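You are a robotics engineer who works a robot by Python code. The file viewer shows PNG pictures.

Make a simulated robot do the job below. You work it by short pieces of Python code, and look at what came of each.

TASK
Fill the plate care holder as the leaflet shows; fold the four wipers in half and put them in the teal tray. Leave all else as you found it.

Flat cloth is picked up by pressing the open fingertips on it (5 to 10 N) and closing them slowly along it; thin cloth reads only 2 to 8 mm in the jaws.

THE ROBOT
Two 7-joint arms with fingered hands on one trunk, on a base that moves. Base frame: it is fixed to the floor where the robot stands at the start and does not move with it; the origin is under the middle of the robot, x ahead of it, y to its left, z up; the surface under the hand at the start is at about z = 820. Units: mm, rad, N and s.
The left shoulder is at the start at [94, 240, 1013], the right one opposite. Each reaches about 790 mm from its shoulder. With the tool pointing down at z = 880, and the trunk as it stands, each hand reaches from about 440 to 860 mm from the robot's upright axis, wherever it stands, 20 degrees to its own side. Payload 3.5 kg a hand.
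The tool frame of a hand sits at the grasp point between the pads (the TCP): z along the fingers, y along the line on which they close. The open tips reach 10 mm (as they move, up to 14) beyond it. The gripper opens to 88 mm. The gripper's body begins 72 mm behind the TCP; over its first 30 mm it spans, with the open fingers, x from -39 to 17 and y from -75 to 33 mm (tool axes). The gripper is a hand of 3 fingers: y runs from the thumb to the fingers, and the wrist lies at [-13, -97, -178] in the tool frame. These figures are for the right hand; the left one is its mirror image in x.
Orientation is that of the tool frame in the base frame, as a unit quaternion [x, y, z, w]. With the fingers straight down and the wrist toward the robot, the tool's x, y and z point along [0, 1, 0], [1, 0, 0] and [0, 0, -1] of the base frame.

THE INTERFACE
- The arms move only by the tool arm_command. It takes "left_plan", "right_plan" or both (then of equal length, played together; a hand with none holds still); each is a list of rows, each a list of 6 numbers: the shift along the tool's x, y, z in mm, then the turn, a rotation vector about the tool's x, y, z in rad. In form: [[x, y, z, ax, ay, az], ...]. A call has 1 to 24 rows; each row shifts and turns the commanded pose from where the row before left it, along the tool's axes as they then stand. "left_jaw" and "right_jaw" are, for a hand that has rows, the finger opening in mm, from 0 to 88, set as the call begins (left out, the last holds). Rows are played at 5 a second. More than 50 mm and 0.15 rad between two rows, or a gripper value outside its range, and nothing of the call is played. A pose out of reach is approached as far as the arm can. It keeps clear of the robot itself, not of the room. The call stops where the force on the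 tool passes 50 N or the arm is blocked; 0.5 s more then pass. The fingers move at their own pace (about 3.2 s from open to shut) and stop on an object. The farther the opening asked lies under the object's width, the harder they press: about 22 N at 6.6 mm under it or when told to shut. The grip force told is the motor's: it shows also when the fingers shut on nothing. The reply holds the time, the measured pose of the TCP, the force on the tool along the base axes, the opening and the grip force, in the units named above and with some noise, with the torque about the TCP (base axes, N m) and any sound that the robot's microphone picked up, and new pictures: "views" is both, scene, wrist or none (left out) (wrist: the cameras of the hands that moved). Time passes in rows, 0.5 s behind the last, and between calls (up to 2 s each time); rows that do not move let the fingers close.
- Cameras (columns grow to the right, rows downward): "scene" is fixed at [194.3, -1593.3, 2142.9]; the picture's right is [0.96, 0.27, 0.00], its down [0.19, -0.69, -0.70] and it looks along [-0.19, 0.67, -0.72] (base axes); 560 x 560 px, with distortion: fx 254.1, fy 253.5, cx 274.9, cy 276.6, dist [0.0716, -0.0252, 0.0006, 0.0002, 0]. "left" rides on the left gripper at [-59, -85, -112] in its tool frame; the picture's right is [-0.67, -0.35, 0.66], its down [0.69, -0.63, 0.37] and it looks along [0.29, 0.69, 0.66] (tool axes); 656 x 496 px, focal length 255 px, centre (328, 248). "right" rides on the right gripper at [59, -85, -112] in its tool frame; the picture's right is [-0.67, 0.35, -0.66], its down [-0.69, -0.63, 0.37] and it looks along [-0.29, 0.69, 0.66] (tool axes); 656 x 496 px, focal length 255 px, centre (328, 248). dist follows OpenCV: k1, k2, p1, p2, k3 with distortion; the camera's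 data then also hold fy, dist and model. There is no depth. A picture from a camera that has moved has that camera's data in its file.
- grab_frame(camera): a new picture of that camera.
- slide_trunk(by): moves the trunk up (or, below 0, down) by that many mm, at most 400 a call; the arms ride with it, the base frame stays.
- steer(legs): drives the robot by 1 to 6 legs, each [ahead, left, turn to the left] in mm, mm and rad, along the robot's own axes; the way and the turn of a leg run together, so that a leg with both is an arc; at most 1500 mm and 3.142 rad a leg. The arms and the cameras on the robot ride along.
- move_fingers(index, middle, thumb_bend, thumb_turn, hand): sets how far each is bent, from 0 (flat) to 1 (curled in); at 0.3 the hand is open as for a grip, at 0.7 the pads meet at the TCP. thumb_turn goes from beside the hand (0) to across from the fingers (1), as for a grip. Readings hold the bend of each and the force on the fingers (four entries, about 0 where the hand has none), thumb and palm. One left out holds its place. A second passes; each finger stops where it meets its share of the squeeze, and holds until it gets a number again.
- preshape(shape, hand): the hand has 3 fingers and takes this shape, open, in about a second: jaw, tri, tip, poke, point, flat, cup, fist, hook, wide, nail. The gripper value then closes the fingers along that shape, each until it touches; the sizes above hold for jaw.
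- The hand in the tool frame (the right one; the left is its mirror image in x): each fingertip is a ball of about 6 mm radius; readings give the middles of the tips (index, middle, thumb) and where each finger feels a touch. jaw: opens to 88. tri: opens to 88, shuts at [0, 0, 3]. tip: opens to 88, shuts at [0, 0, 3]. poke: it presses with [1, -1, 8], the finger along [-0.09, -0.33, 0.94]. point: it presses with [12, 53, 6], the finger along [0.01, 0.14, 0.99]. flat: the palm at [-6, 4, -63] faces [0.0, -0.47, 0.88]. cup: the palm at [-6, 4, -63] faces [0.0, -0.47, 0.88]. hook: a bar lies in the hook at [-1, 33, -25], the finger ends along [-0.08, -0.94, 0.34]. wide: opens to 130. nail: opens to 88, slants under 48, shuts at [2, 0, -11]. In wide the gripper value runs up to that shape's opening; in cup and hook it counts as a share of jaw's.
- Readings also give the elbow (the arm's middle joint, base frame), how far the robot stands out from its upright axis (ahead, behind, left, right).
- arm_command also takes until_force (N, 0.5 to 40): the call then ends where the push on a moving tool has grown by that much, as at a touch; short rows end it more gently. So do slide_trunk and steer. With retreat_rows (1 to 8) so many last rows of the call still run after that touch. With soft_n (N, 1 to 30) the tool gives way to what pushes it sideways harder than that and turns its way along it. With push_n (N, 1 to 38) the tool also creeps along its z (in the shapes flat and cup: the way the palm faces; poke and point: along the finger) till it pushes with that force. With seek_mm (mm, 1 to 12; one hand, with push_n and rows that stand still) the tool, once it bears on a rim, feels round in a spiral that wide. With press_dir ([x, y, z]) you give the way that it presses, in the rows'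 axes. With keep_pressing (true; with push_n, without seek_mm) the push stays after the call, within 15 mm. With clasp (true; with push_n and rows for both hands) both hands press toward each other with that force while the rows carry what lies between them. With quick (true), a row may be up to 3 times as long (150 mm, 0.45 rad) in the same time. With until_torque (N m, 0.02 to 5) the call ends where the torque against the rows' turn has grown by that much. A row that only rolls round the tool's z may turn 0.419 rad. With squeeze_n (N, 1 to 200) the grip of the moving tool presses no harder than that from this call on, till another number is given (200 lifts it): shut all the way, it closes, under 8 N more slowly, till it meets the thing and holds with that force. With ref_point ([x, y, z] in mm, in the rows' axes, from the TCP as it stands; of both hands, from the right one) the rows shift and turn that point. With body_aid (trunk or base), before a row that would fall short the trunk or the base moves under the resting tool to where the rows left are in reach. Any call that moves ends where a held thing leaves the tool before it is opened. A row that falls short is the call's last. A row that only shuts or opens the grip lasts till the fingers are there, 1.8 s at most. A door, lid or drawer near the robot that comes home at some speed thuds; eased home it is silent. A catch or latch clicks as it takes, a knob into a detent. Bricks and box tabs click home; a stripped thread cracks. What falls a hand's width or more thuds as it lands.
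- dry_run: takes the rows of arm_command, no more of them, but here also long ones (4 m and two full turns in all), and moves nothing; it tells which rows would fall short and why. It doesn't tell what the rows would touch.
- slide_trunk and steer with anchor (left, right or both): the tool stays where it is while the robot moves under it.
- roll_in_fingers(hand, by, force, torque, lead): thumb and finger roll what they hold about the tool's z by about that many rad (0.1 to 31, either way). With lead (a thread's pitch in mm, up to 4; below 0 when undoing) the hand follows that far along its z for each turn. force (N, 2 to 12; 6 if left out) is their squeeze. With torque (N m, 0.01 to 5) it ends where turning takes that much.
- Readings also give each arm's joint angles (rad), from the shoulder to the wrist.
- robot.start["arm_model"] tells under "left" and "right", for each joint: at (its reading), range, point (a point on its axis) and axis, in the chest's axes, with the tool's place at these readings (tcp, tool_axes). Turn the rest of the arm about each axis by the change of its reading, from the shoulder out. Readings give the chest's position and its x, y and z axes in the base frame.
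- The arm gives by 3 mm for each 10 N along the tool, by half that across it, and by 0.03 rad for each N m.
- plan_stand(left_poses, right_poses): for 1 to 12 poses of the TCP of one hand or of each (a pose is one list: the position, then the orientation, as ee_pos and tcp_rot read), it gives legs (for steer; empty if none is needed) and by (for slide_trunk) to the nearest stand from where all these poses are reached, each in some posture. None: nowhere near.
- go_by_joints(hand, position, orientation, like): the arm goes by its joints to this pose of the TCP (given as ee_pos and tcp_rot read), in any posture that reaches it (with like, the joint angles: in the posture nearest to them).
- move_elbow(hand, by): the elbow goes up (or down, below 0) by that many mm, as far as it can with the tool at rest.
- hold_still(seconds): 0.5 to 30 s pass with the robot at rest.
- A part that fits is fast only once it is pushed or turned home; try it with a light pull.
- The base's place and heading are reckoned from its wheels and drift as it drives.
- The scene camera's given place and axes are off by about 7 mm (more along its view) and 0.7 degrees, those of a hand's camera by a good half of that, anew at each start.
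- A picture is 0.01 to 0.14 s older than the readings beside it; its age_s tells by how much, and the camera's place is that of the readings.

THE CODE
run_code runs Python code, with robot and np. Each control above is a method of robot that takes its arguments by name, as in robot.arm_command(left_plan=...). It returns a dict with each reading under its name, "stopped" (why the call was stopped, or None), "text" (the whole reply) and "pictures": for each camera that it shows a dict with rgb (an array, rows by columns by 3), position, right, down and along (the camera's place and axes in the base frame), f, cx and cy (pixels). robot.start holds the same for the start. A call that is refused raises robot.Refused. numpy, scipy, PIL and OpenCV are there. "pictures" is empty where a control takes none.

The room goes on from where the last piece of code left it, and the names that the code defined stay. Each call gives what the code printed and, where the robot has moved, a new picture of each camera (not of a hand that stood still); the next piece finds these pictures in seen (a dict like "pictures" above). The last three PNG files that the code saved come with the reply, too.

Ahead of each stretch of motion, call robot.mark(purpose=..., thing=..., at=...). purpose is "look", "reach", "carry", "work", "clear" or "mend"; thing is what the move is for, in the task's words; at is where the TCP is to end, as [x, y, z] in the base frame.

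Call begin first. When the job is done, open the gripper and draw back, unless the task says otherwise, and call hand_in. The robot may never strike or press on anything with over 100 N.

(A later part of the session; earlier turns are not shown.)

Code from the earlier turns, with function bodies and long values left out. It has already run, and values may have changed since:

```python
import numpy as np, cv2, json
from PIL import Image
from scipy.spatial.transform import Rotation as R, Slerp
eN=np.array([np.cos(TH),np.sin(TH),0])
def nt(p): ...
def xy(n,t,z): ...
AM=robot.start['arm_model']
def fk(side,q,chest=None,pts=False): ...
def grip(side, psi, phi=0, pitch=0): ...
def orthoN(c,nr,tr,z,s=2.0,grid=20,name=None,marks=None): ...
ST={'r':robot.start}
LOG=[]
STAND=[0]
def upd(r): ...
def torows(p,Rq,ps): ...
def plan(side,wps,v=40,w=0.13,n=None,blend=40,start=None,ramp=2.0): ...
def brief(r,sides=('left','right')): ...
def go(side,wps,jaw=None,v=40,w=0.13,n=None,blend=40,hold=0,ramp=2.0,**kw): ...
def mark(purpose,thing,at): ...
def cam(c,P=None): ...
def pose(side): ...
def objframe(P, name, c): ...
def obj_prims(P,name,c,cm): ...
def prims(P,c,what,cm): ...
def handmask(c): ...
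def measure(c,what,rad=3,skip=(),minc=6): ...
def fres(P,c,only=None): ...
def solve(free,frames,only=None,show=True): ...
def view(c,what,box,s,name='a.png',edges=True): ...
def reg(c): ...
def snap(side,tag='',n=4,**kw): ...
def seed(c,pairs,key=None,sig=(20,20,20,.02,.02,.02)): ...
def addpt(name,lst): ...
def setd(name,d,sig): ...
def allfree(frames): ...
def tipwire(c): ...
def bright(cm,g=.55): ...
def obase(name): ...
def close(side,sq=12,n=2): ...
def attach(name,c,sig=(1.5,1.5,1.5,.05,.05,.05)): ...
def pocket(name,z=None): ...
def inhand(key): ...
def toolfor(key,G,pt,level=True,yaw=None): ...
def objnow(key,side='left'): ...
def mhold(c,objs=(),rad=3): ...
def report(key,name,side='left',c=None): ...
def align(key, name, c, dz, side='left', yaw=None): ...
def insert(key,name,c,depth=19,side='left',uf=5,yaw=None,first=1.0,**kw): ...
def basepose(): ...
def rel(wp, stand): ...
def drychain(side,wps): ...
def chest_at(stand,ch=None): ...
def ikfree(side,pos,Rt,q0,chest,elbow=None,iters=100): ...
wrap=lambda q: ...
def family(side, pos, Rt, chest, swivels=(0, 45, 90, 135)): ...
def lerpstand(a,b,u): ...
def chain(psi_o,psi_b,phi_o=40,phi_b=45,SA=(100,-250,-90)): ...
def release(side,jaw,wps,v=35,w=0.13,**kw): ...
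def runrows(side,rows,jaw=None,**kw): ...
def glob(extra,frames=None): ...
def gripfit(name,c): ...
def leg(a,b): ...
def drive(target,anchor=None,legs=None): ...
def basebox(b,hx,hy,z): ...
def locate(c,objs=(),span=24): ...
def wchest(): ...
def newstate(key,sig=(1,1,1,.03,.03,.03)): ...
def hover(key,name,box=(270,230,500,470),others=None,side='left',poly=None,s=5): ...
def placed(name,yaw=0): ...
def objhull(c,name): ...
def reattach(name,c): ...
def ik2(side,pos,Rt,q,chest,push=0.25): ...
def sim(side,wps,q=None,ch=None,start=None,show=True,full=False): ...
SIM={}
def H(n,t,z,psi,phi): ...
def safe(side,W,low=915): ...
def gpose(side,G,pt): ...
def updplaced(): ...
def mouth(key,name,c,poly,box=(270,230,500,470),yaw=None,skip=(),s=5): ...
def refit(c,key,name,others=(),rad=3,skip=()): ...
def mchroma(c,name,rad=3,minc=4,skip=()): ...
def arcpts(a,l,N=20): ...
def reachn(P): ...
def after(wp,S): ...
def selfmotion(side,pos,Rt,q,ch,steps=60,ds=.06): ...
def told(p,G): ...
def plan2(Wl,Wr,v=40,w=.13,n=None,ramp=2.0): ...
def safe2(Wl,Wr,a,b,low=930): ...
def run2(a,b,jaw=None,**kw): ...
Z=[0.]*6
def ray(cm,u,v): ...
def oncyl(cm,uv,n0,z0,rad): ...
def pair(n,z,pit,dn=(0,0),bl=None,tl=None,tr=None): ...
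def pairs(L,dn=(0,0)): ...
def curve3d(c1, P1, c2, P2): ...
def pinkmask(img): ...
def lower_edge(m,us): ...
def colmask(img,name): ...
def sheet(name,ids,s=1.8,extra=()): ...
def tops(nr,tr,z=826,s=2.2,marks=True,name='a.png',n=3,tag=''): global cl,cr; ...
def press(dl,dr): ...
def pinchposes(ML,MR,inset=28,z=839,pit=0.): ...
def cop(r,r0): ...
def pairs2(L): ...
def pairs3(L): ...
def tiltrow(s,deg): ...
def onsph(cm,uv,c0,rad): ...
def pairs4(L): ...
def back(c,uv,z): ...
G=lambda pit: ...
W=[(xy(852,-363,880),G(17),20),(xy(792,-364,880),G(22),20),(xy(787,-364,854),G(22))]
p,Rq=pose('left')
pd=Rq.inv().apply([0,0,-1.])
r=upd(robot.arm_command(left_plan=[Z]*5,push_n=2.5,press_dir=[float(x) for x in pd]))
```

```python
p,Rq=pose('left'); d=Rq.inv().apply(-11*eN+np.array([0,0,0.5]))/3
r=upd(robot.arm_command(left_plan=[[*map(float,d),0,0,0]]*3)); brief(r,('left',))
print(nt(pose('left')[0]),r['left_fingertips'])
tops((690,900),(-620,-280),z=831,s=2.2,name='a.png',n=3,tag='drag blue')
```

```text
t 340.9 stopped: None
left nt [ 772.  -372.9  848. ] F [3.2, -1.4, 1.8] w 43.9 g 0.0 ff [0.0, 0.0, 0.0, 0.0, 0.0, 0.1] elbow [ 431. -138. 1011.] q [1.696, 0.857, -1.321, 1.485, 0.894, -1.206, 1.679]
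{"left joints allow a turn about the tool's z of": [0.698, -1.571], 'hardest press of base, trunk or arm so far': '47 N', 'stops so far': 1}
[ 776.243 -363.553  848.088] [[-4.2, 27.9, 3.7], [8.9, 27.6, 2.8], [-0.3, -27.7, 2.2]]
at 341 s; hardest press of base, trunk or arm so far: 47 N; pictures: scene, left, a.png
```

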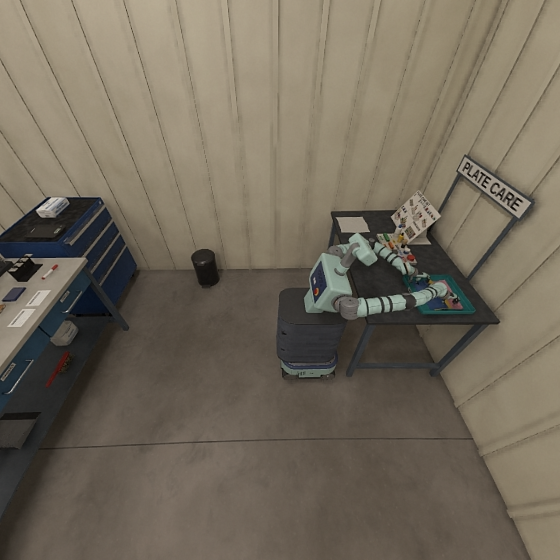

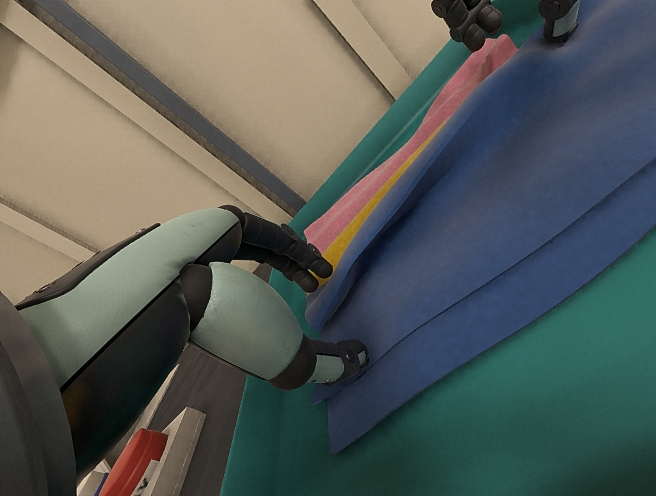

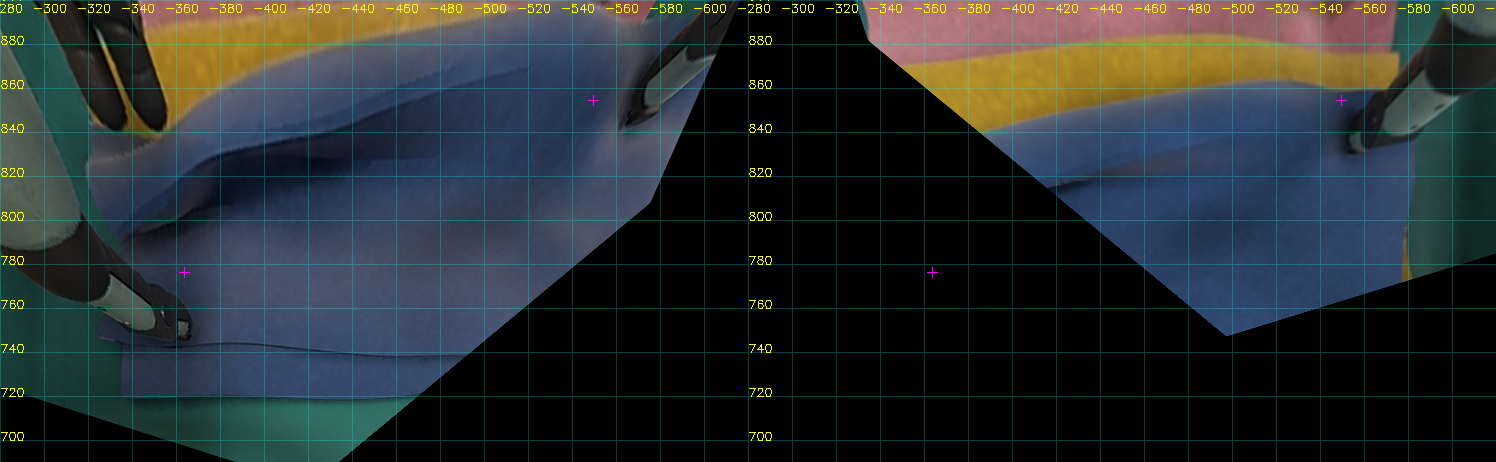

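```python
W=[(xy(779,-364,857),G(22),6),(xy(838,-364,856),G(22))]
mark('work','blue wiper',W[-1][0]); safe('left',W)
r=go('left',W,v=14)
print(nt(pose('left')[0]),r['left_fingertips'])
tops((690,900),(-620,-280),z=835,s=2.2,name='a.png',n=3,tag='push blue')
```

```text
elbow lowest 1010 err 0.0 q [ 1.75  0.71 -1.33  1.1   0.94 -1.    1.43] | every row is in reach
t 342.6 stopped: None
left nt [ 833.9 -373.3  856. ] F [1.4, -0.6, -1.4] w 45.2 g 0.0 ff [0.0, 0.1, 0.0, 0.0, 0.0, 0.0] elbow [ 447. -184. 1009.] q [1.745, 0.703, -1.311, 1.103, 0.929, -1.009, 1.426]
{"left joints allow a turn about the tool's z of": [0.349, -0.873], 'hardest press of base, trunk or arm so far': '47 N', 'stops so far': 1}
[ 838.126 -363.872  856.096] [[-4.2, 27.9, 3.7], [8.9, 27.6, 2.8], [0.1, -28.8, 3.2]]
at 343 s; hardest press of base, trunk or arm so far: 47 N; pictures: scene, left, a.png
```

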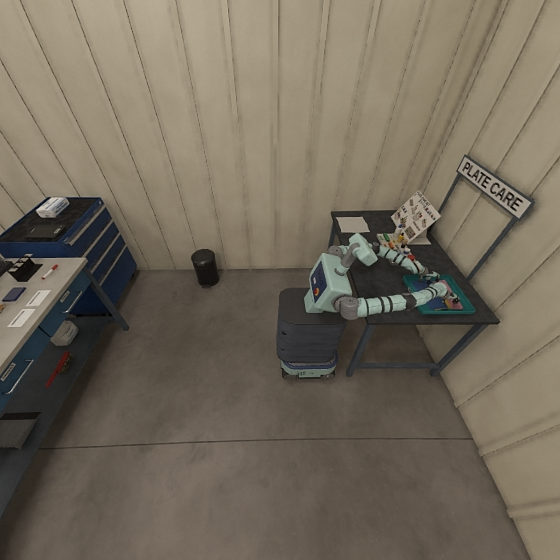

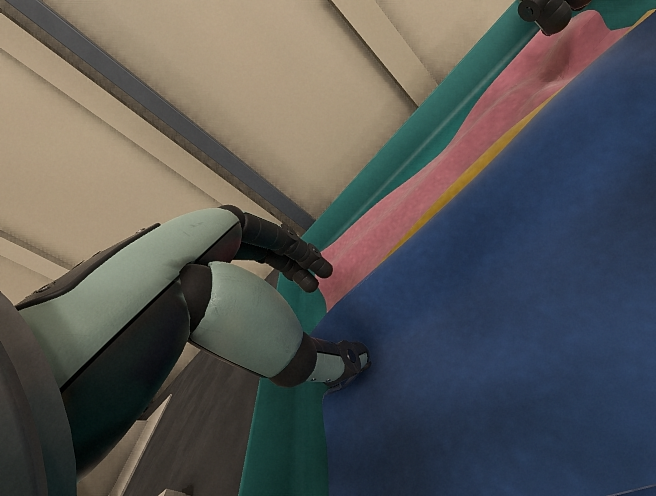

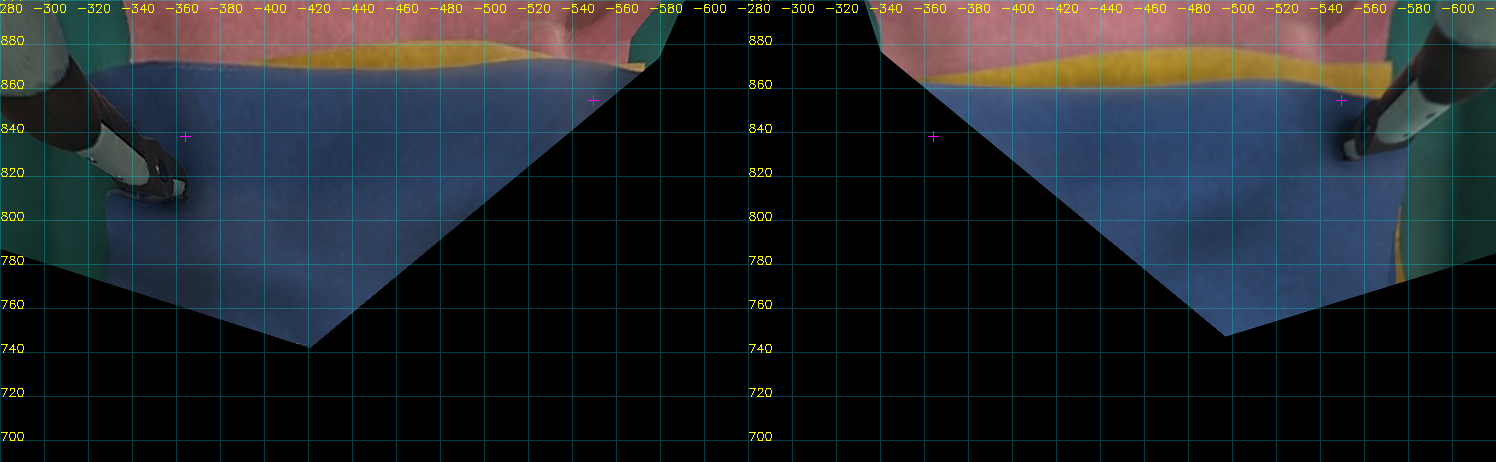

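```python
pl,pr=nt(pose('left')[0]),nt(pose('right')[0])
Wl=[(xy(pl[0]+2,pl[1],895),grip('left',0,0,20),25),(xy(745,-362,945),grip('left',0,0,8))]
Wr=[(xy(pr[0]+0,pr[1],895),grip('right',0,0,15),25),(xy(745,-550,945),grip('right',0,0,8))]
a,b=plan2(Wl,Wr,v=32); safe2(Wl,Wr,a,b)
mark('clear','blue wiper',Wl[-1][0])
r=run2(a,b)
tops((660,1000),(-630,-280),z=833,s=2.0,name='a.png',n=3,tag='laid blue')
```

```text
left elbow lowest 1015 err 0.0 q [ 1.91  0.91 -1.25  1.44  1.49 -1.47  1.47]
right elbow lowest 1061 err 0.0 q [ 2.34  0.78 -1.92  1.37 -2.02  1.06 -2.19]
7 rows: every row is in reach
t 344.5 stopped: None
left nt [ 739.7 -371.5  944.6] F [1.4, 0.0, -2.1] w 45.2 g 0.1 ff [0.0, 0.0, 0.0, 0.0, 0.0, 0.1] elbow [ 427. -141. 1077.] q [1.918, 0.915, -1.262, 1.443, 1.485, -1.456, 1.459]
right nt [ 738.2 -560.4  944.6] F [0.7, 0.5, 0.2] w 43.7 g 0.2 ff [0.0, 0.1, 0.1, 0.0, 0.1, 0.0] elbow [ 414. -776. 1168.] q [2.339, 0.785, -1.916, 1.377, -2.021, 1.059, -2.185]
{"left joints allow a turn about the tool's z of": [1.571, -1.396], "right joints allow a turn about the tool's z of": [1.222, -0.524], 'hardest press of base, trunk or arm so far': '47 N', 'stops so far': 1}
at 344 s; hardest press of base, trunk or arm so far: 47 N; pictures: scene, right, left, a.png
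```

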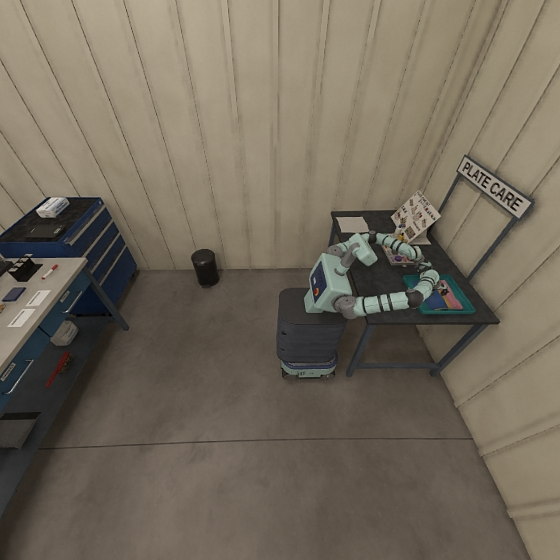

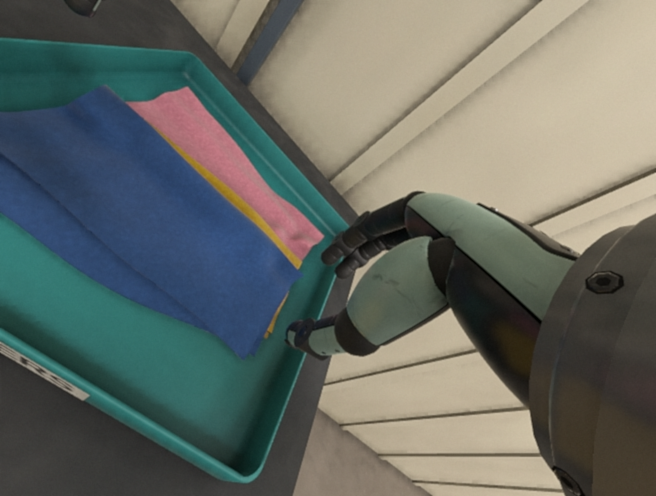

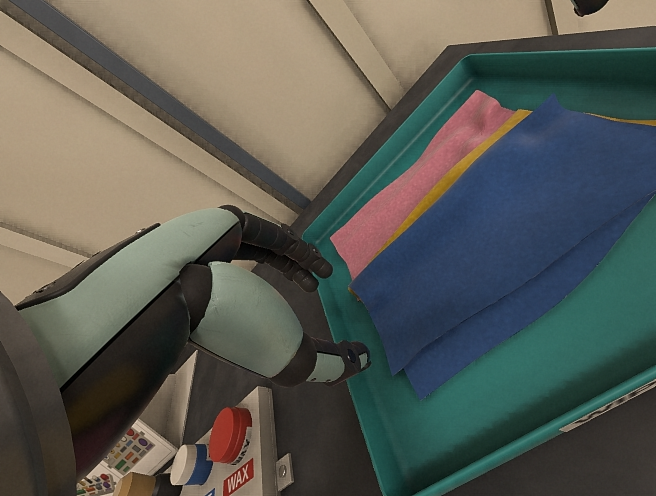

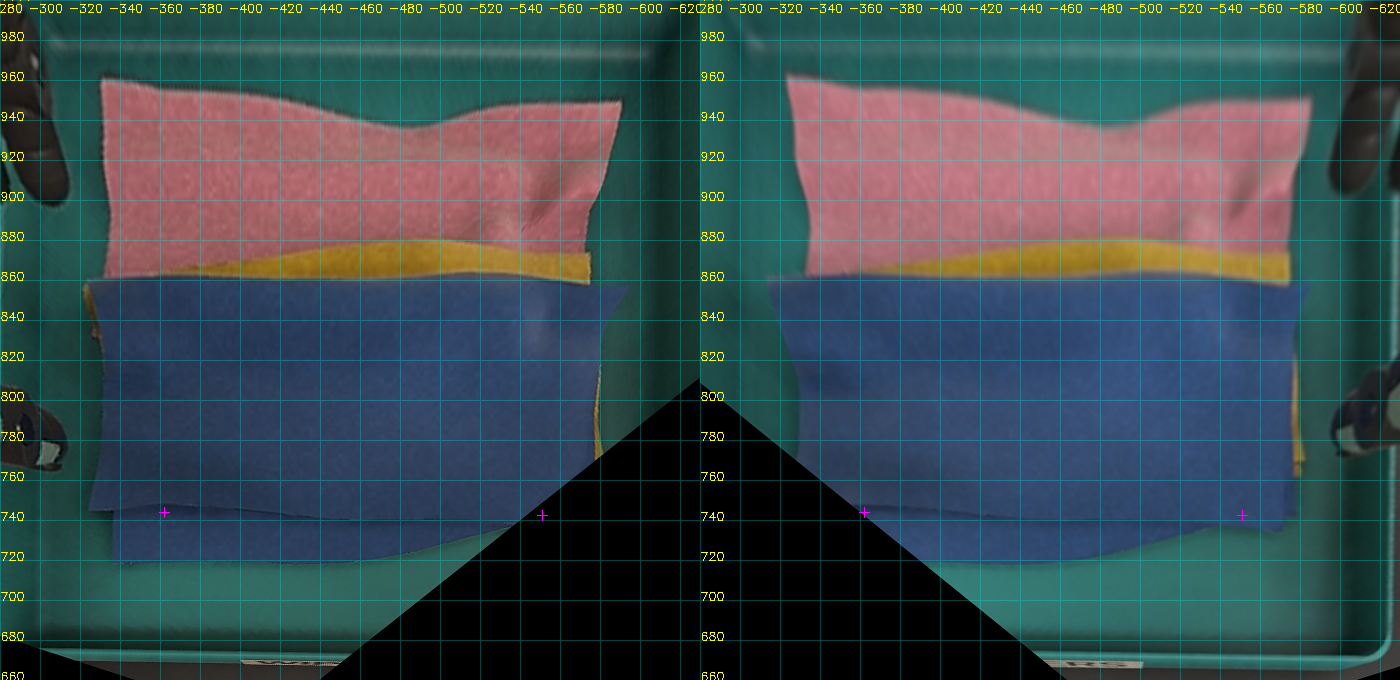

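```python
W=[(xy(806,-364,880),G(22),20),(xy(806,-364,851.5),G(22),3),(xy(797,-364,851.5),G(22))]
mark('work','blue wiper',W[-1][0]); safe('left',W)
a=plan('left',W[:2],v=28)
p1,R1=W[1][0],W[1][1]; d=R1.inv().apply(-9*eN)/3
a=a+[Z]+[[*map(float,d),0,0,0]]*3
r=upd(robot.arm_command(left_plan=a)); brief(r,('left',))
print(nt(pose('left')[0]),r['left_fingertips'])
tops((690,900),(-620,-280),z=831,s=2.2,name='a.png',n=3,tag='drag blue')
```

```text
elbow lowest 1008 err 0.0 q [ 1.71  0.81 -1.32  1.38  0.9  -1.14  1.61] | every row is in reach
t 347.1 stopped: None
left nt [ 793.  -373.4  850.8] F [1.7, -1.2, -1.8] w 45.2 g 0.1 ff [0.1, 0.0, 0.1, 0.1, 0.1, 0.1] elbow [ 436. -151. 1010.] q [1.71, 0.813, -1.314, 1.37, 0.901, -1.14, 1.599]
{"left joints allow a turn about the tool's z of": [0.524, -1.396], 'hardest press of base, trunk or arm so far': '47 N', 'stops so far': 1}
[ 797.227 -363.977  850.891] [[-4.2, 27.9, 3.7], [8.9, 27.6, 2.8], [0.1, -28.8, 3.2]]
at 347 s; hardest press of base, trunk or arm so far: 47 N; pictures: scene, left, a.png
```

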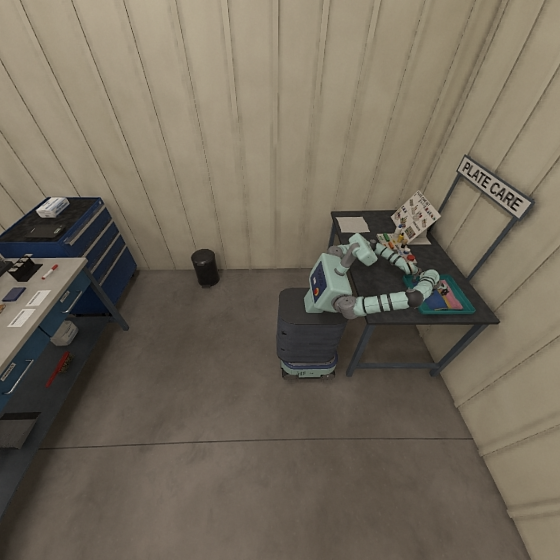

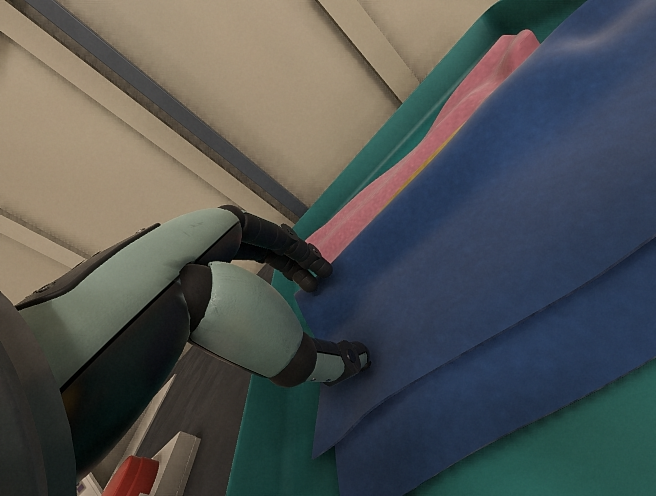

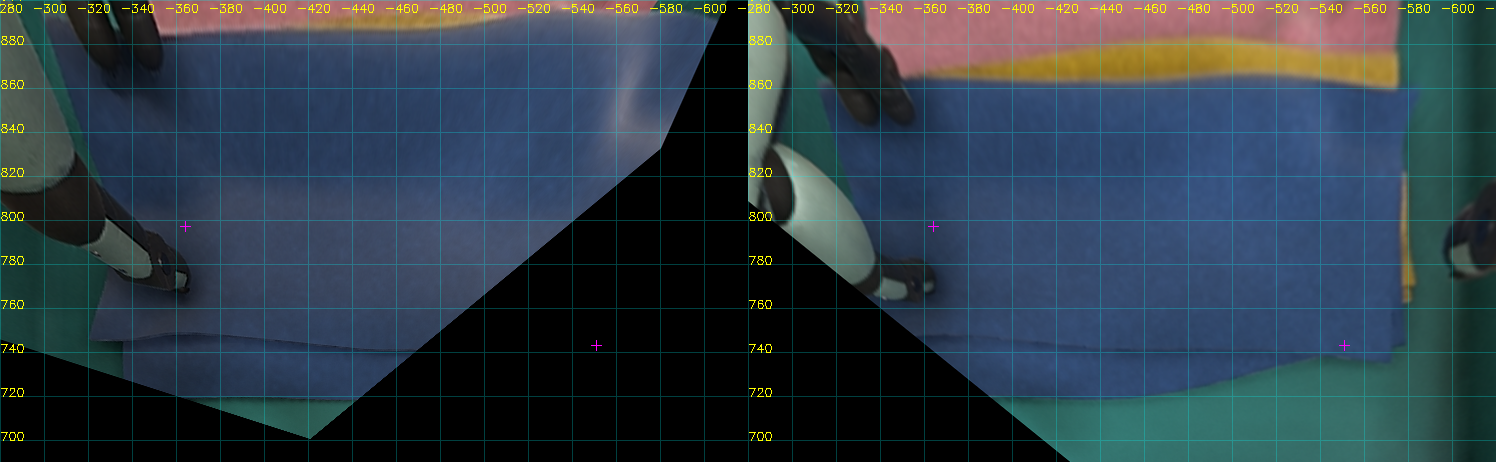

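```python
p1,R1=pose('left'); d=R1.inv().apply(-6*eN)/2; dz=R1.inv().apply([0,0,-1.0])
mark('work','blue wiper',p1-6*eN+[0,0,-1])
r=upd(robot.arm_command(left_plan=[[*map(float,dz),0,0,0]]+[[*map(float,d),0,0,0]]*2)); brief(r,('left',))
print(nt(pose('left')[0]),r['left_fingertips'])
tops((690,900),(-620,-280),z=831,s=2.2,name='a.png',n=3,tag='drag blue')
```

```text
t 348.1 stopped: None
left nt [ 786.6 -373.6  849.8] F [1.2, -1.1, -1.1] w 44.7 g 0.1 ff [0.0, 0.1, 0.0, 0.0, 0.0, 0.0] elbow [ 435. -147. 1009.] q [1.703, 0.826, -1.311, 1.405, 0.897, -1.162, 1.621]
{"left joints allow a turn about the tool's z of": [0.524, -1.396], 'hardest press of base, trunk or arm so far': '47 N', 'stops so far': 1}
[ 790.876 -364.24   849.89 ] [[-4.2, 27.9, 3.7], [8.9, 27.6, 2.8], [0.1, -28.4, 2.7]]
at 348 s; hardest press of base, trunk or arm so far: 47 N; pictures: scene, left, a.png
```

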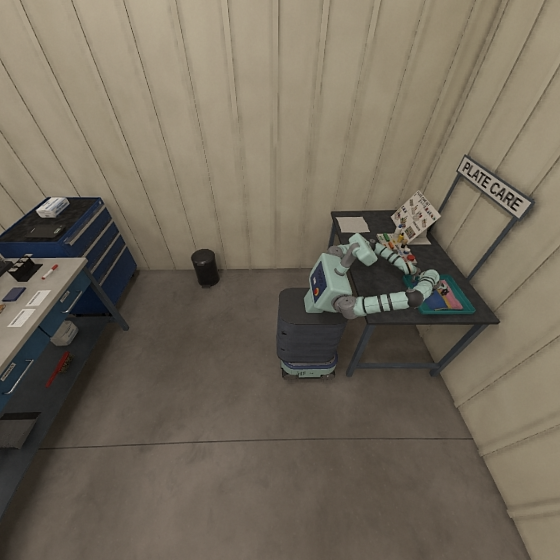

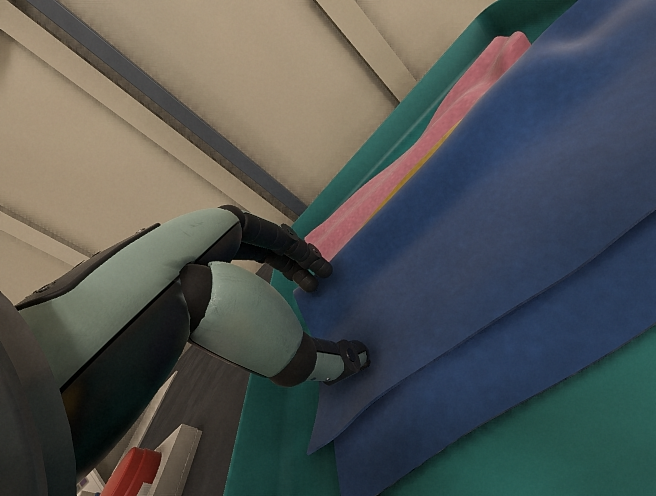

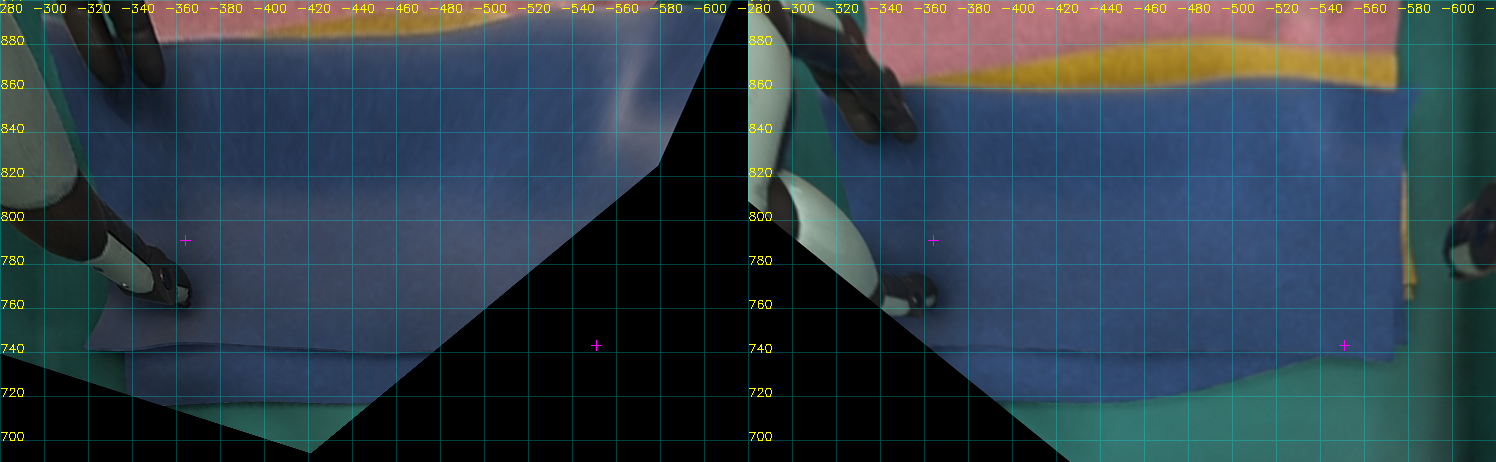

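```python
Rr=[c for c in LOG if c['side']=='right' and c['tag'] in('laid blue','drag blue')][-3:]
ims=[orthoN(cam(c),(700,900),(-600,-300),831,4,0).astype(float) for c in Rr]
for t in (-380,-400,-420,-460,-500):
    col=int((-300-t)*4); out=[]
    for im in ims:
        pr_=im[:,col-8:col+8].mean(1); 
        def edge(n0,n1,f):
            i0,i1=int((900-n1)*4),int((900-n0)*4); g=np.abs(np.gradient(cv2.GaussianBlur(f(pr_).reshape(-1,1),(1,9),0).ravel()))[i0:i1]; k=g.argmax(); w=g[max(k-4,0):k+5]; return round(900-(i0+max(k-4,0)+(w*np.arange(len(w))).sum()/w.sum())/4,1)
        out.append((edge(864,895,lambda p:p[:,1]-p[:,2]),edge(850,872,lambda p:p[:,0]-p[:,2]),edge(708,728,lambda p:p[:,1])))
    print(t,out)
Image.fromarray(np.vstack([ims[1],ims[2]]).astype(np.uint8)).save('a.png')
```

```text
-380 [(np.float64(865.2), np.float64(865.0), np.float64(727.2)), (np.float64(865.0), np.float64(864.5), np.float64(727.2)), (np.float64(867.2), np.float64(860.5), np.float64(727.5))]
-400 [(np.float64(864.9), np.float64(864.2), np.float64(711.3)), (np.float64(864.7), np.float64(863.8), np.float64(711.3)), (np.float64(870.0), np.float64(859.5), np.float64(711.1))]
-420 [(np.float64(864.7), np.float64(863.8), np.float64(718.9)), (np.float64(864.7), np.float64(863.5), np.float64(718.9)), (np.float64(873.8), np.float64(859.5), np.float64(717.0))]
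-460 [(np.float64(864.9), np.float64(864.2), np.float64(720.0)), (np.float64(864.9), np.float64(864.0), np.float64(719.8)), (np.float64(880.5), np.float64(861.0), np.float64(718.5))]
-500 [(np.float64(867.3), np.float64(867.0), np.float64(727.6)), (np.float64(867.2), np.float64(866.3), np.float64(727.4)), (np.float64(865.5), np.float64(865.5), np.float64(726.5))]
at 348 s; hardest press of base, trunk or arm so far: 47 N; pictures: a.png
```

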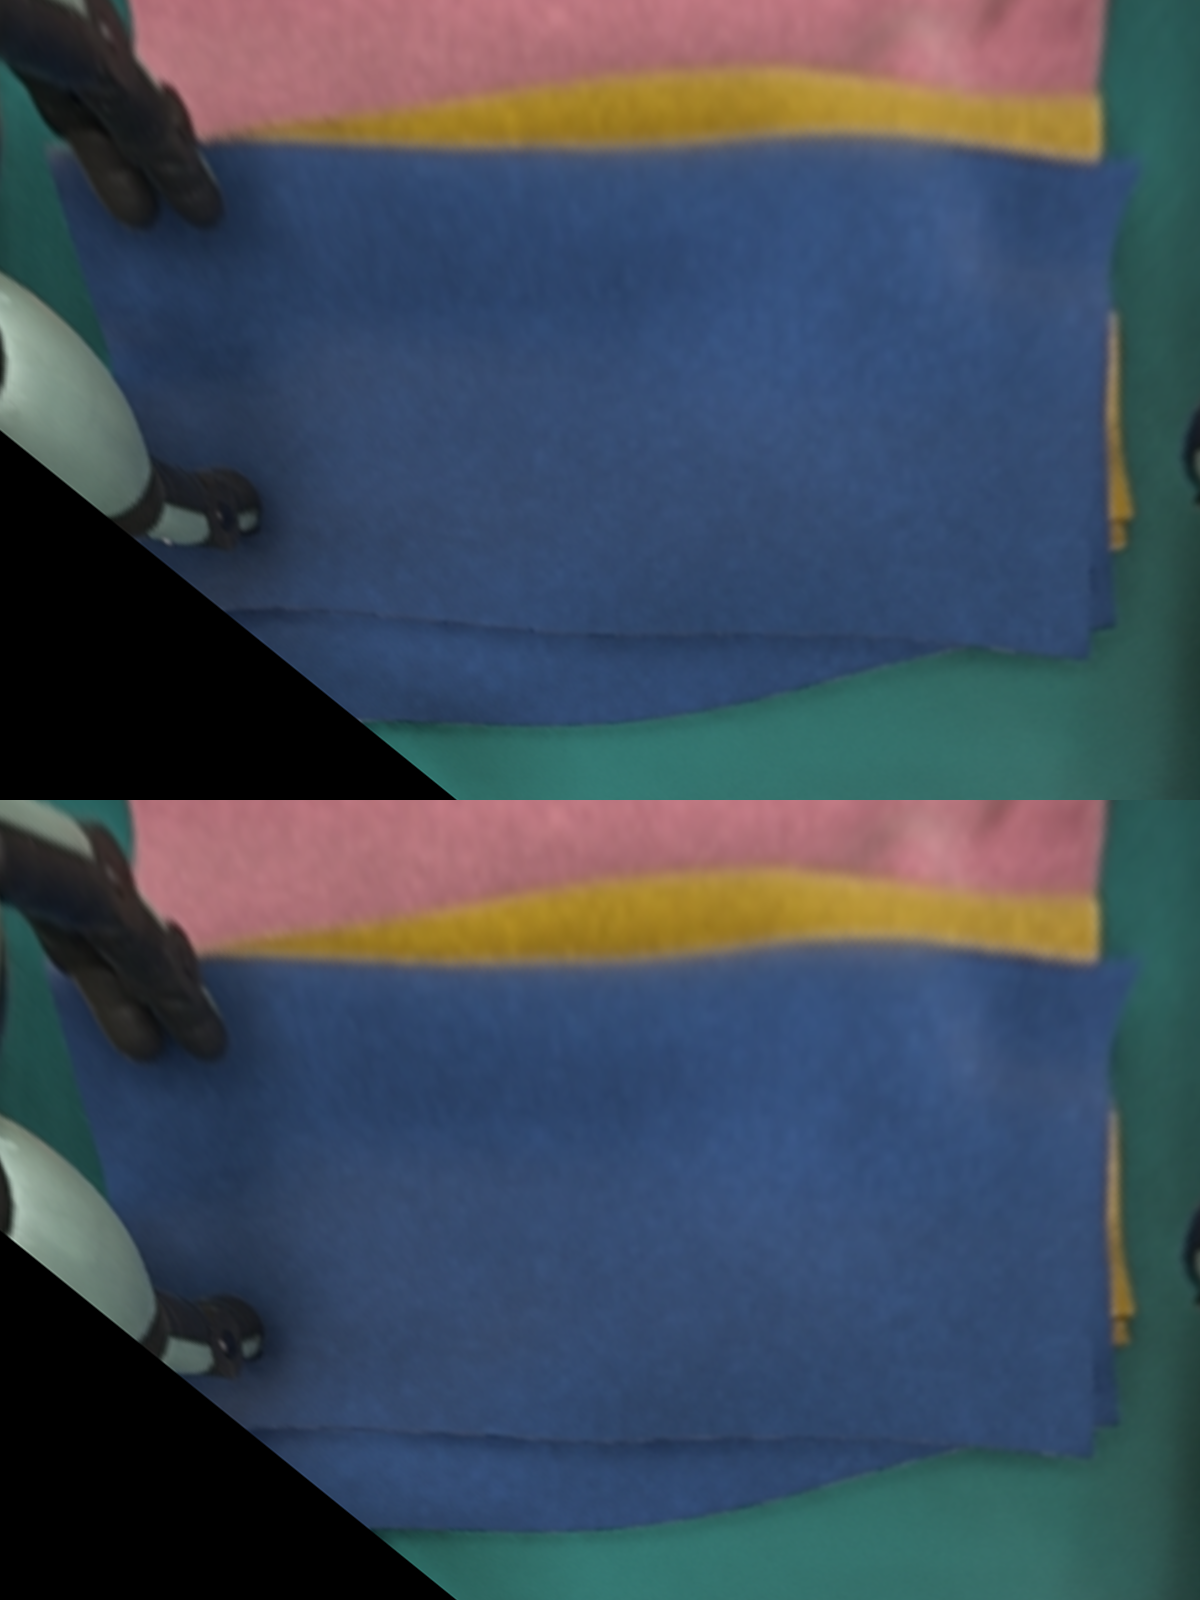

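```python
p1,R1=pose('left'); d=R1.inv().apply(-10*eN)/3; dz=R1.inv().apply([0,0,0.55])
mark('work','blue wiper',p1-10*eN+[0,0,.5])
r=upd(robot.arm_command(left_plan=[[*map(float,dz),0,0,0]]+[[*map(float,d),0,0,0]]*3)); brief(r,('left',))
print(nt(pose('left')[0]),r['left_fingertips'])
tops((690,900),(-620,-280),z=831,s=2.2,name='a.png',n=3,tag='drag blue')
```

```text
t 349.2 stopped: None
left nt [ 776.9 -373.3  850.7] F [1.5, 0.0, -1.0] w 44.7 g 0.2 ff [0.0, 0.0, 0.0, 0.0, 0.0, 0.0] elbow [ 432. -140. 1009.] q [1.695, 0.848, -1.306, 1.461, 0.897, -1.197, 1.653]
{"left joints allow a turn about the tool's z of": [0.698, -1.571], 'hardest press of base, trunk or arm so far': '47 N', 'stops so far': 1}
[ 781.155 -363.897  850.789] [[-4.2, 27.9, 3.7], [8.9, 27.6, 2.8], [0.9, -29.0, 2.6]]
at 349 s; hardest press of base, trunk or arm so far: 47 N; pictures: scene, left, a.png
```

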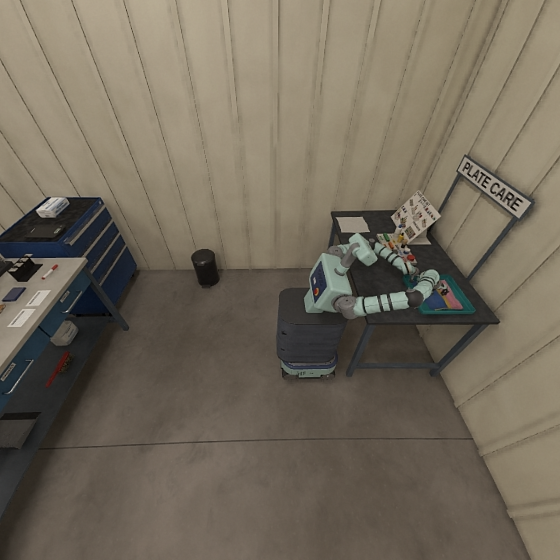

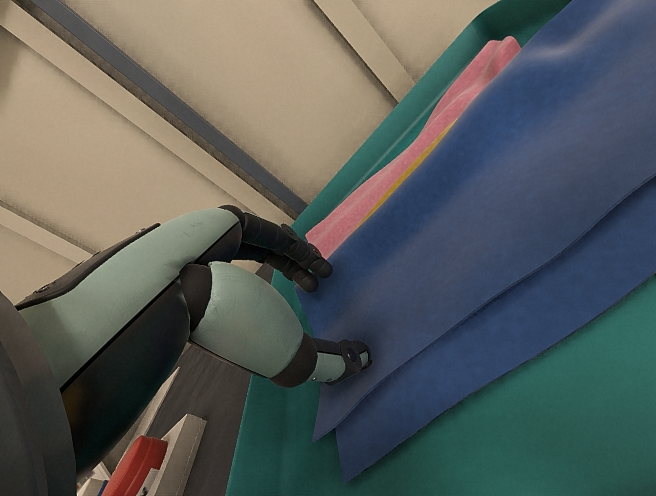

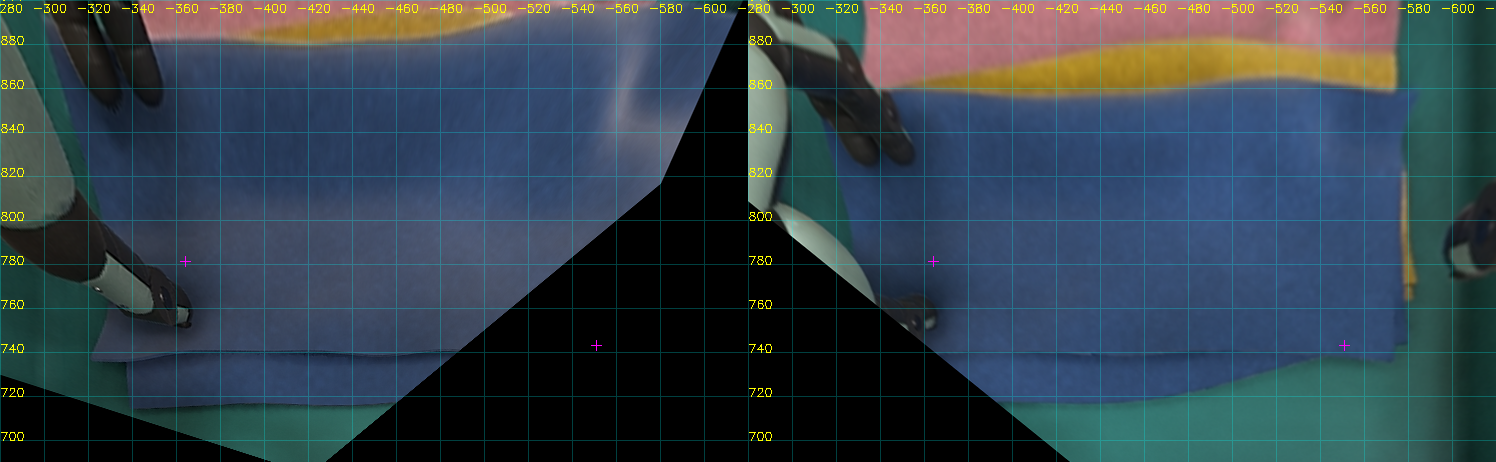

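```python
p1,R1=pose('left'); d=R1.inv().apply(-12*eN+np.array([0,0,-0.3]))/4; dz=R1.inv().apply([0,0,-0.3])
mark('work','blue wiper',p1-12*eN+[0,0,-.5])
rows=[[*map(float,d+dz),0,0,0]]+[[*map(float,d),0,0,0]]*3
r=upd(robot.arm_command(left_plan=rows)); brief(r,('left',))
print(nt(pose('left')[0]),r['left_fingertips'])
tops((690,900),(-620,-280),z=831,s=2.2,name='a.png',n=3,tag='drag blue')
```

```text
t 350.5 stopped: None
left nt [ 764.9 -373.5  850.5] F [2.2, -1.0, -1.0] w 44.4 g 0.1 ff [0.0, 0.1, 0.0, 0.0, 0.1, 0.0] elbow [ 430. -133. 1013.] q [1.705, 0.878, -1.326, 1.529, 0.902, -1.229, 1.705]
{"left joints allow a turn about the tool's z of": [0.698, -1.396], 'hardest press of base, trunk or arm so far': '47 N', 'stops so far': 1}
[ 769.172 -364.121  850.587] [[-4.2, 27.9, 3.7], [8.9, 27.6, 2.8], [0.2, -29.9, 2.2]]
at 350 s; hardest press of base, trunk or arm so far: 47 N; pictures: scene, left, a.png
```

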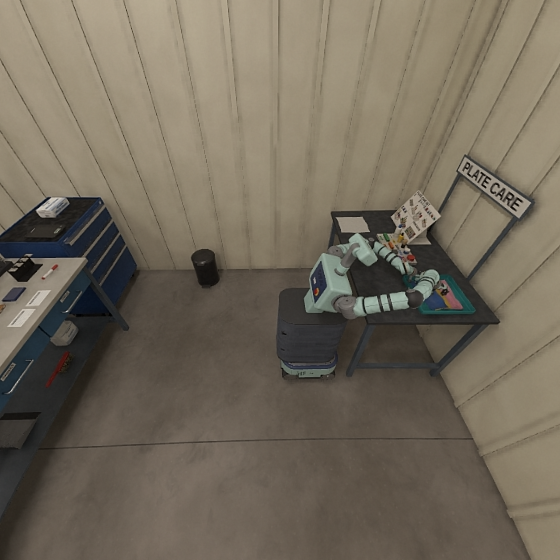

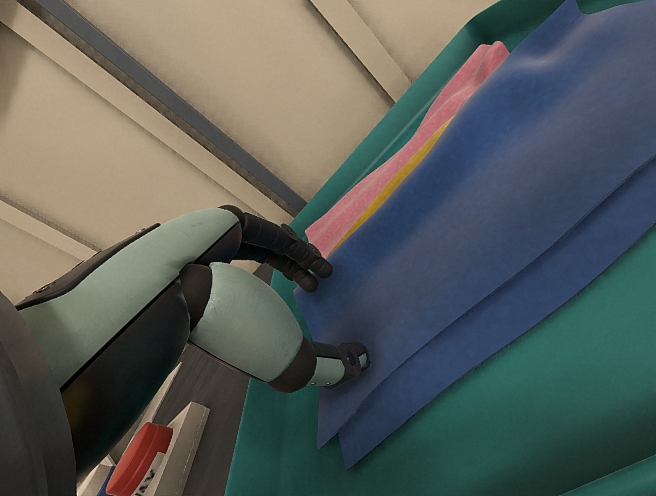

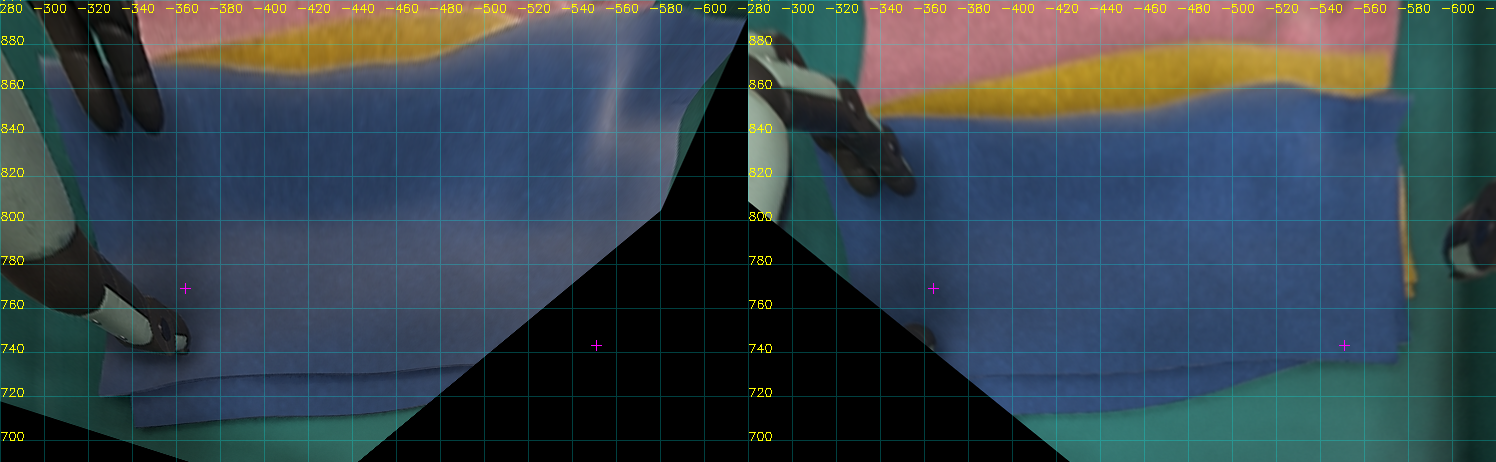

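```python
print(basepose())
```

```text
[  27.595 -480.869    0.103]
at 350 s; hardest press of base, trunk or arm so far: 47 N; pictures: none, as the robot has not moved
```

```python
b0=basepose()
ret={'left':(xy(540,-345,915),grip('left',0,0,0)),'right':(xy(540,-535,915),grip('right',0,0,0))}
Wret={'left':[(xy(769,-364,885),G(20),25),(xy(660,-355,915),G(8),40),ret['left']],'right':[ret['right']]}
q1={}
for s in ('left','right'):
    q1[s]=sim(s,Wret[s]); 
PLw,PRw,psi=pinchposes((489.5,535),(490.5,284),inset=30,z=836,pit=.35); tg={'left':PLw,'right':PRw}
chw=wchest()
for S in [(-20,40,0),(-20,70,0),(-20,100,0),(-20,140,0),(-40,100,0),(0,100,0),(-10,80,10),(0,60,20),(10,80,30),(0,0,30)]:
    o=[]
    for s in ('left','right'):
        W=[rel((tg[s][0]+[0,0,60],tg[s][1]),S),rel(tg[s],S)]
        q=sim(s,W,q=q1[s],start=ret[s],show=False); P=fk(s,q,chw,True)[2]
        E=nt(after((P[3],R.identity()),S)[0]); o.append((s[0],'err',round(SIM['err'],1),'elb',E.round(),'q',q.round(2)))
    print(S); print('  ',*o[0]); print('  ',*o[1])
print(np.array(AM['left']['range']).T, np.array(AM['right']['range']).T)
```

```text
sim [ 769. -364.  885.] err 0.0 q [ 1.77  0.89 -1.31  1.52  1.04 -1.27  1.64] elbow [ 436. -127. 1032.] lowest 1019
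sim [ 660. -355.  915.] err 0.0 q [ 1.87  1.09 -1.29  1.88  1.47 -1.57  1.78] elbow [ 409.  -87. 1076.] lowest 1038
sim [ 540. -345.  915.] err 0.0 q [ 1.97  1.26 -1.31  2.27  1.75 -1.73  2.04] elbow [ 375.  -55. 1106.] lowest 1080
sim [ 540. -535.  915.] err 0.0 q [ 2.54  0.95 -1.92  2.14 -2.14  1.31 -1.73] elbow [ 378. -803. 1216.] lowest 1173
(-20, 40, 0)
   l err 0.0 elb [ 120.  561. 1110.] q [ 1.52  2.04 -1.48  1.99  1.68 -0.7   0.65]
   r err 0.1 elb [ 308.   31. 1081.] q [ 2.38 -0.24 -1.79  0.78 -1.96  1.43 -1.97]
(-20, 70, 0)
   l err 0.0 elb [ 127.  591. 1108.] q [ 1.52  2.02 -1.45  2.07  1.57 -0.75  0.83]
   r err 0.0 elb [ 328.   33. 1106.] q [ 2.41 -0.1  -1.81  1.04 -1.99  1.4  -1.84]
(-20, 100, 0)
   l err 0.0 elb [ 137.  621. 1106.] q [ 1.52  1.98 -1.42  2.15  1.49 -0.82  1.  ]
   r err 0.0 elb [ 343.   37. 1124.] q [ 2.41  0.01 -1.81  1.23 -2.03  1.38 -1.75]
(-20, 140, 0)
   l err 0.0 elb [ 155.  661. 1100.] q [ 1.53  1.92 -1.37  2.23  1.41 -0.93  1.21]
   r err 0.0 elb [ 357.   42. 1141.] q [ 2.42  0.15 -1.83  1.44 -2.08  1.36 -1.65]
(-40, 100, 0)
   l err 0.0 elb [ 134.  621. 1099.] q [ 1.51  1.92 -1.39  2.08  1.51 -0.84  0.99]
   r err 0.0 elb [ 326.   37. 1115.] q [ 2.39  0.   -1.82  1.15 -2.02  1.36 -1.81]
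(0, 100, 0)
   l err 0.0 elb [ 138.  620. 1111.] q [ 1.54  2.05 -1.45  2.21  1.46 -0.8   1.01]
   r err 0.0 elb [ 359.   37. 1131.] q [ 2.44  0.01 -1.8   1.3  -2.04  1.4  -1.69]
(-10, 80, 10)
   l err 0.0 elb [ 129.  625. 1075.] q [ 1.5   1.71 -1.27  2.03  1.53 -0.94  0.97]
   r err 0.0 elb [ 385.   41. 1142.] q [ 2.41  0.18 -1.86  1.42 -2.07  1.43 -1.6 ]
(0, 60, 20)
   l err 0.0 elb [ 120.  616. 1043.] q [ 1.53  1.43 -1.19  1.88  1.57 -1.05  0.89]
   r err 0.0 elb [ 422.   50. 1156.] q [ 2.4   0.34 -1.92  1.59 -2.1   1.49 -1.48]
(10, 80, 30)
   l err 0.0 elb [ 123.  627. 1018.] q [ 1.61  1.11 -1.17  1.77  1.54 -1.18  0.93]
   r err 0.0 elb [ 467.   75. 1178.] q [ 2.42  0.61 -1.99  1.91 -2.17  1.54 -1.3 ]
(0, 0, 30)
   l err 0.0 elb [ 103.  551. 1015.] q [ 1.57  1.13 -1.13  1.54  1.69 -1.11  0.59]
   r err 0.0 elb [ 433.   50. 1152.] q [ 2.37  0.4  -1.96  1.53 -2.08  1.53 -1.47]
[[-1.152 -0.401 -2.566  0.035 -2.862 -2.862 -3.002]
 [ 2.967  2.566  2.566  2.513  2.862  2.862  3.002]] [[-1.152 -0.401 -2.566  0.035 -2.862 -2.862 -3.002]
 [ 2.967  2.566  2.566  2.513  2.862  2.862  3.002]]
at 350 s; hardest press of base, trunk or arm so far: 47 N; pictures: none, as the robot has not moved
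```

```python
pl=nt(pose('left')[0])
Wl=[(xy(pl[0],pl[1],890),G(20),18),(xy(660,-355,918),G(8),40),ret['left']]
Wr=[(xy(660,-543,935),grip('right',0,0,4),40),ret['right']]
a,b=plan2(Wl,Wr,v=38); safe2(Wl,Wr,a,b)
mark('clear','blue wiper',Wl[-1][0])
r=run2(a,b,jaw=56)
tops((640,1000),(-630,-280),z=833,s=2.0,name='a.png',n=3,tag='laid blue 2')
for S in [(-20,70,0),(-20,90,0)]:
    W={s:[rel((tg[s][0]+[0,0,60],tg[s][1]),S),rel(tg[s],S)] for s in tg}
    print(S,robot.dry_run(left_plan=torows(*pose('left'),W['left']),right_plan=torows(*pose('right'),W['right']))['text'].split('\n')[0])
```

```text
left elbow lowest 1019 err 0.0 q [ 1.97  1.26 -1.31  2.27  1.75 -1.73  2.04]
right elbow lowest 1172 err 0.0 q [ 2.54  0.95 -1.92  2.14 -2.14  1.3  -1.73]
10 rows: every row is in reach
t 353.5 stopped: None
left nt [ 535.1 -354.1  914.5] F [0.6, -0.3, -0.7] w 58.8 g 0.1 ff [0.0, 0.0, 0.0, 0.0, 0.0, 0.1] elbow [ 369.  -62. 1105.] q [1.951, 1.251, -1.302, 2.267, 1.738, -1.738, 2.046]
right nt [ 537.9 -543.   914.4] F [-0.5, 0.8, -0.1] w 55.1 g 0.1 ff [0.1, 0.0, 0.0, 0.0, 0.0, 0.0] elbow [ 374. -810. 1215.] q [2.525, 0.941, -1.918, 2.129, -2.159, 1.311, -1.728]
{"left joints allow a turn about the tool's z of": [2.094, -1.571], "right joints allow a turn about the tool's z of": [5.236, -0.873], 'hardest press of base, trunk or arm so far': '47 N', 'stops so far': 1}
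(-20, 70, 0) right hand would fall short: row 1, 2 (row 1: the arm would meet the robot's body; short by 43.0 mm and 0.0 rad; no clear posture reaches the last pose from here; it does with the base 71.0 mm ahead and 71.0 to the left; it does with the tool turned by [0.227, -0.122, 0.0] rad about the base axes; with body_aid the robot looks for a place from which the rows are in reach)
(-20, 90, 0) right hand would fall short: row 1, 2 (row 1: the arm would meet the robot's body; short by 23.0 mm and 0.0 rad; the last pose is in reach with the trunk moved by 50.0 mm; with body_aid the robot looks for a place from which the rows are in reach)
at 354 s; hardest press of base, trunk or arm so far: 47 N; pictures: scene, right, left, a.png
```

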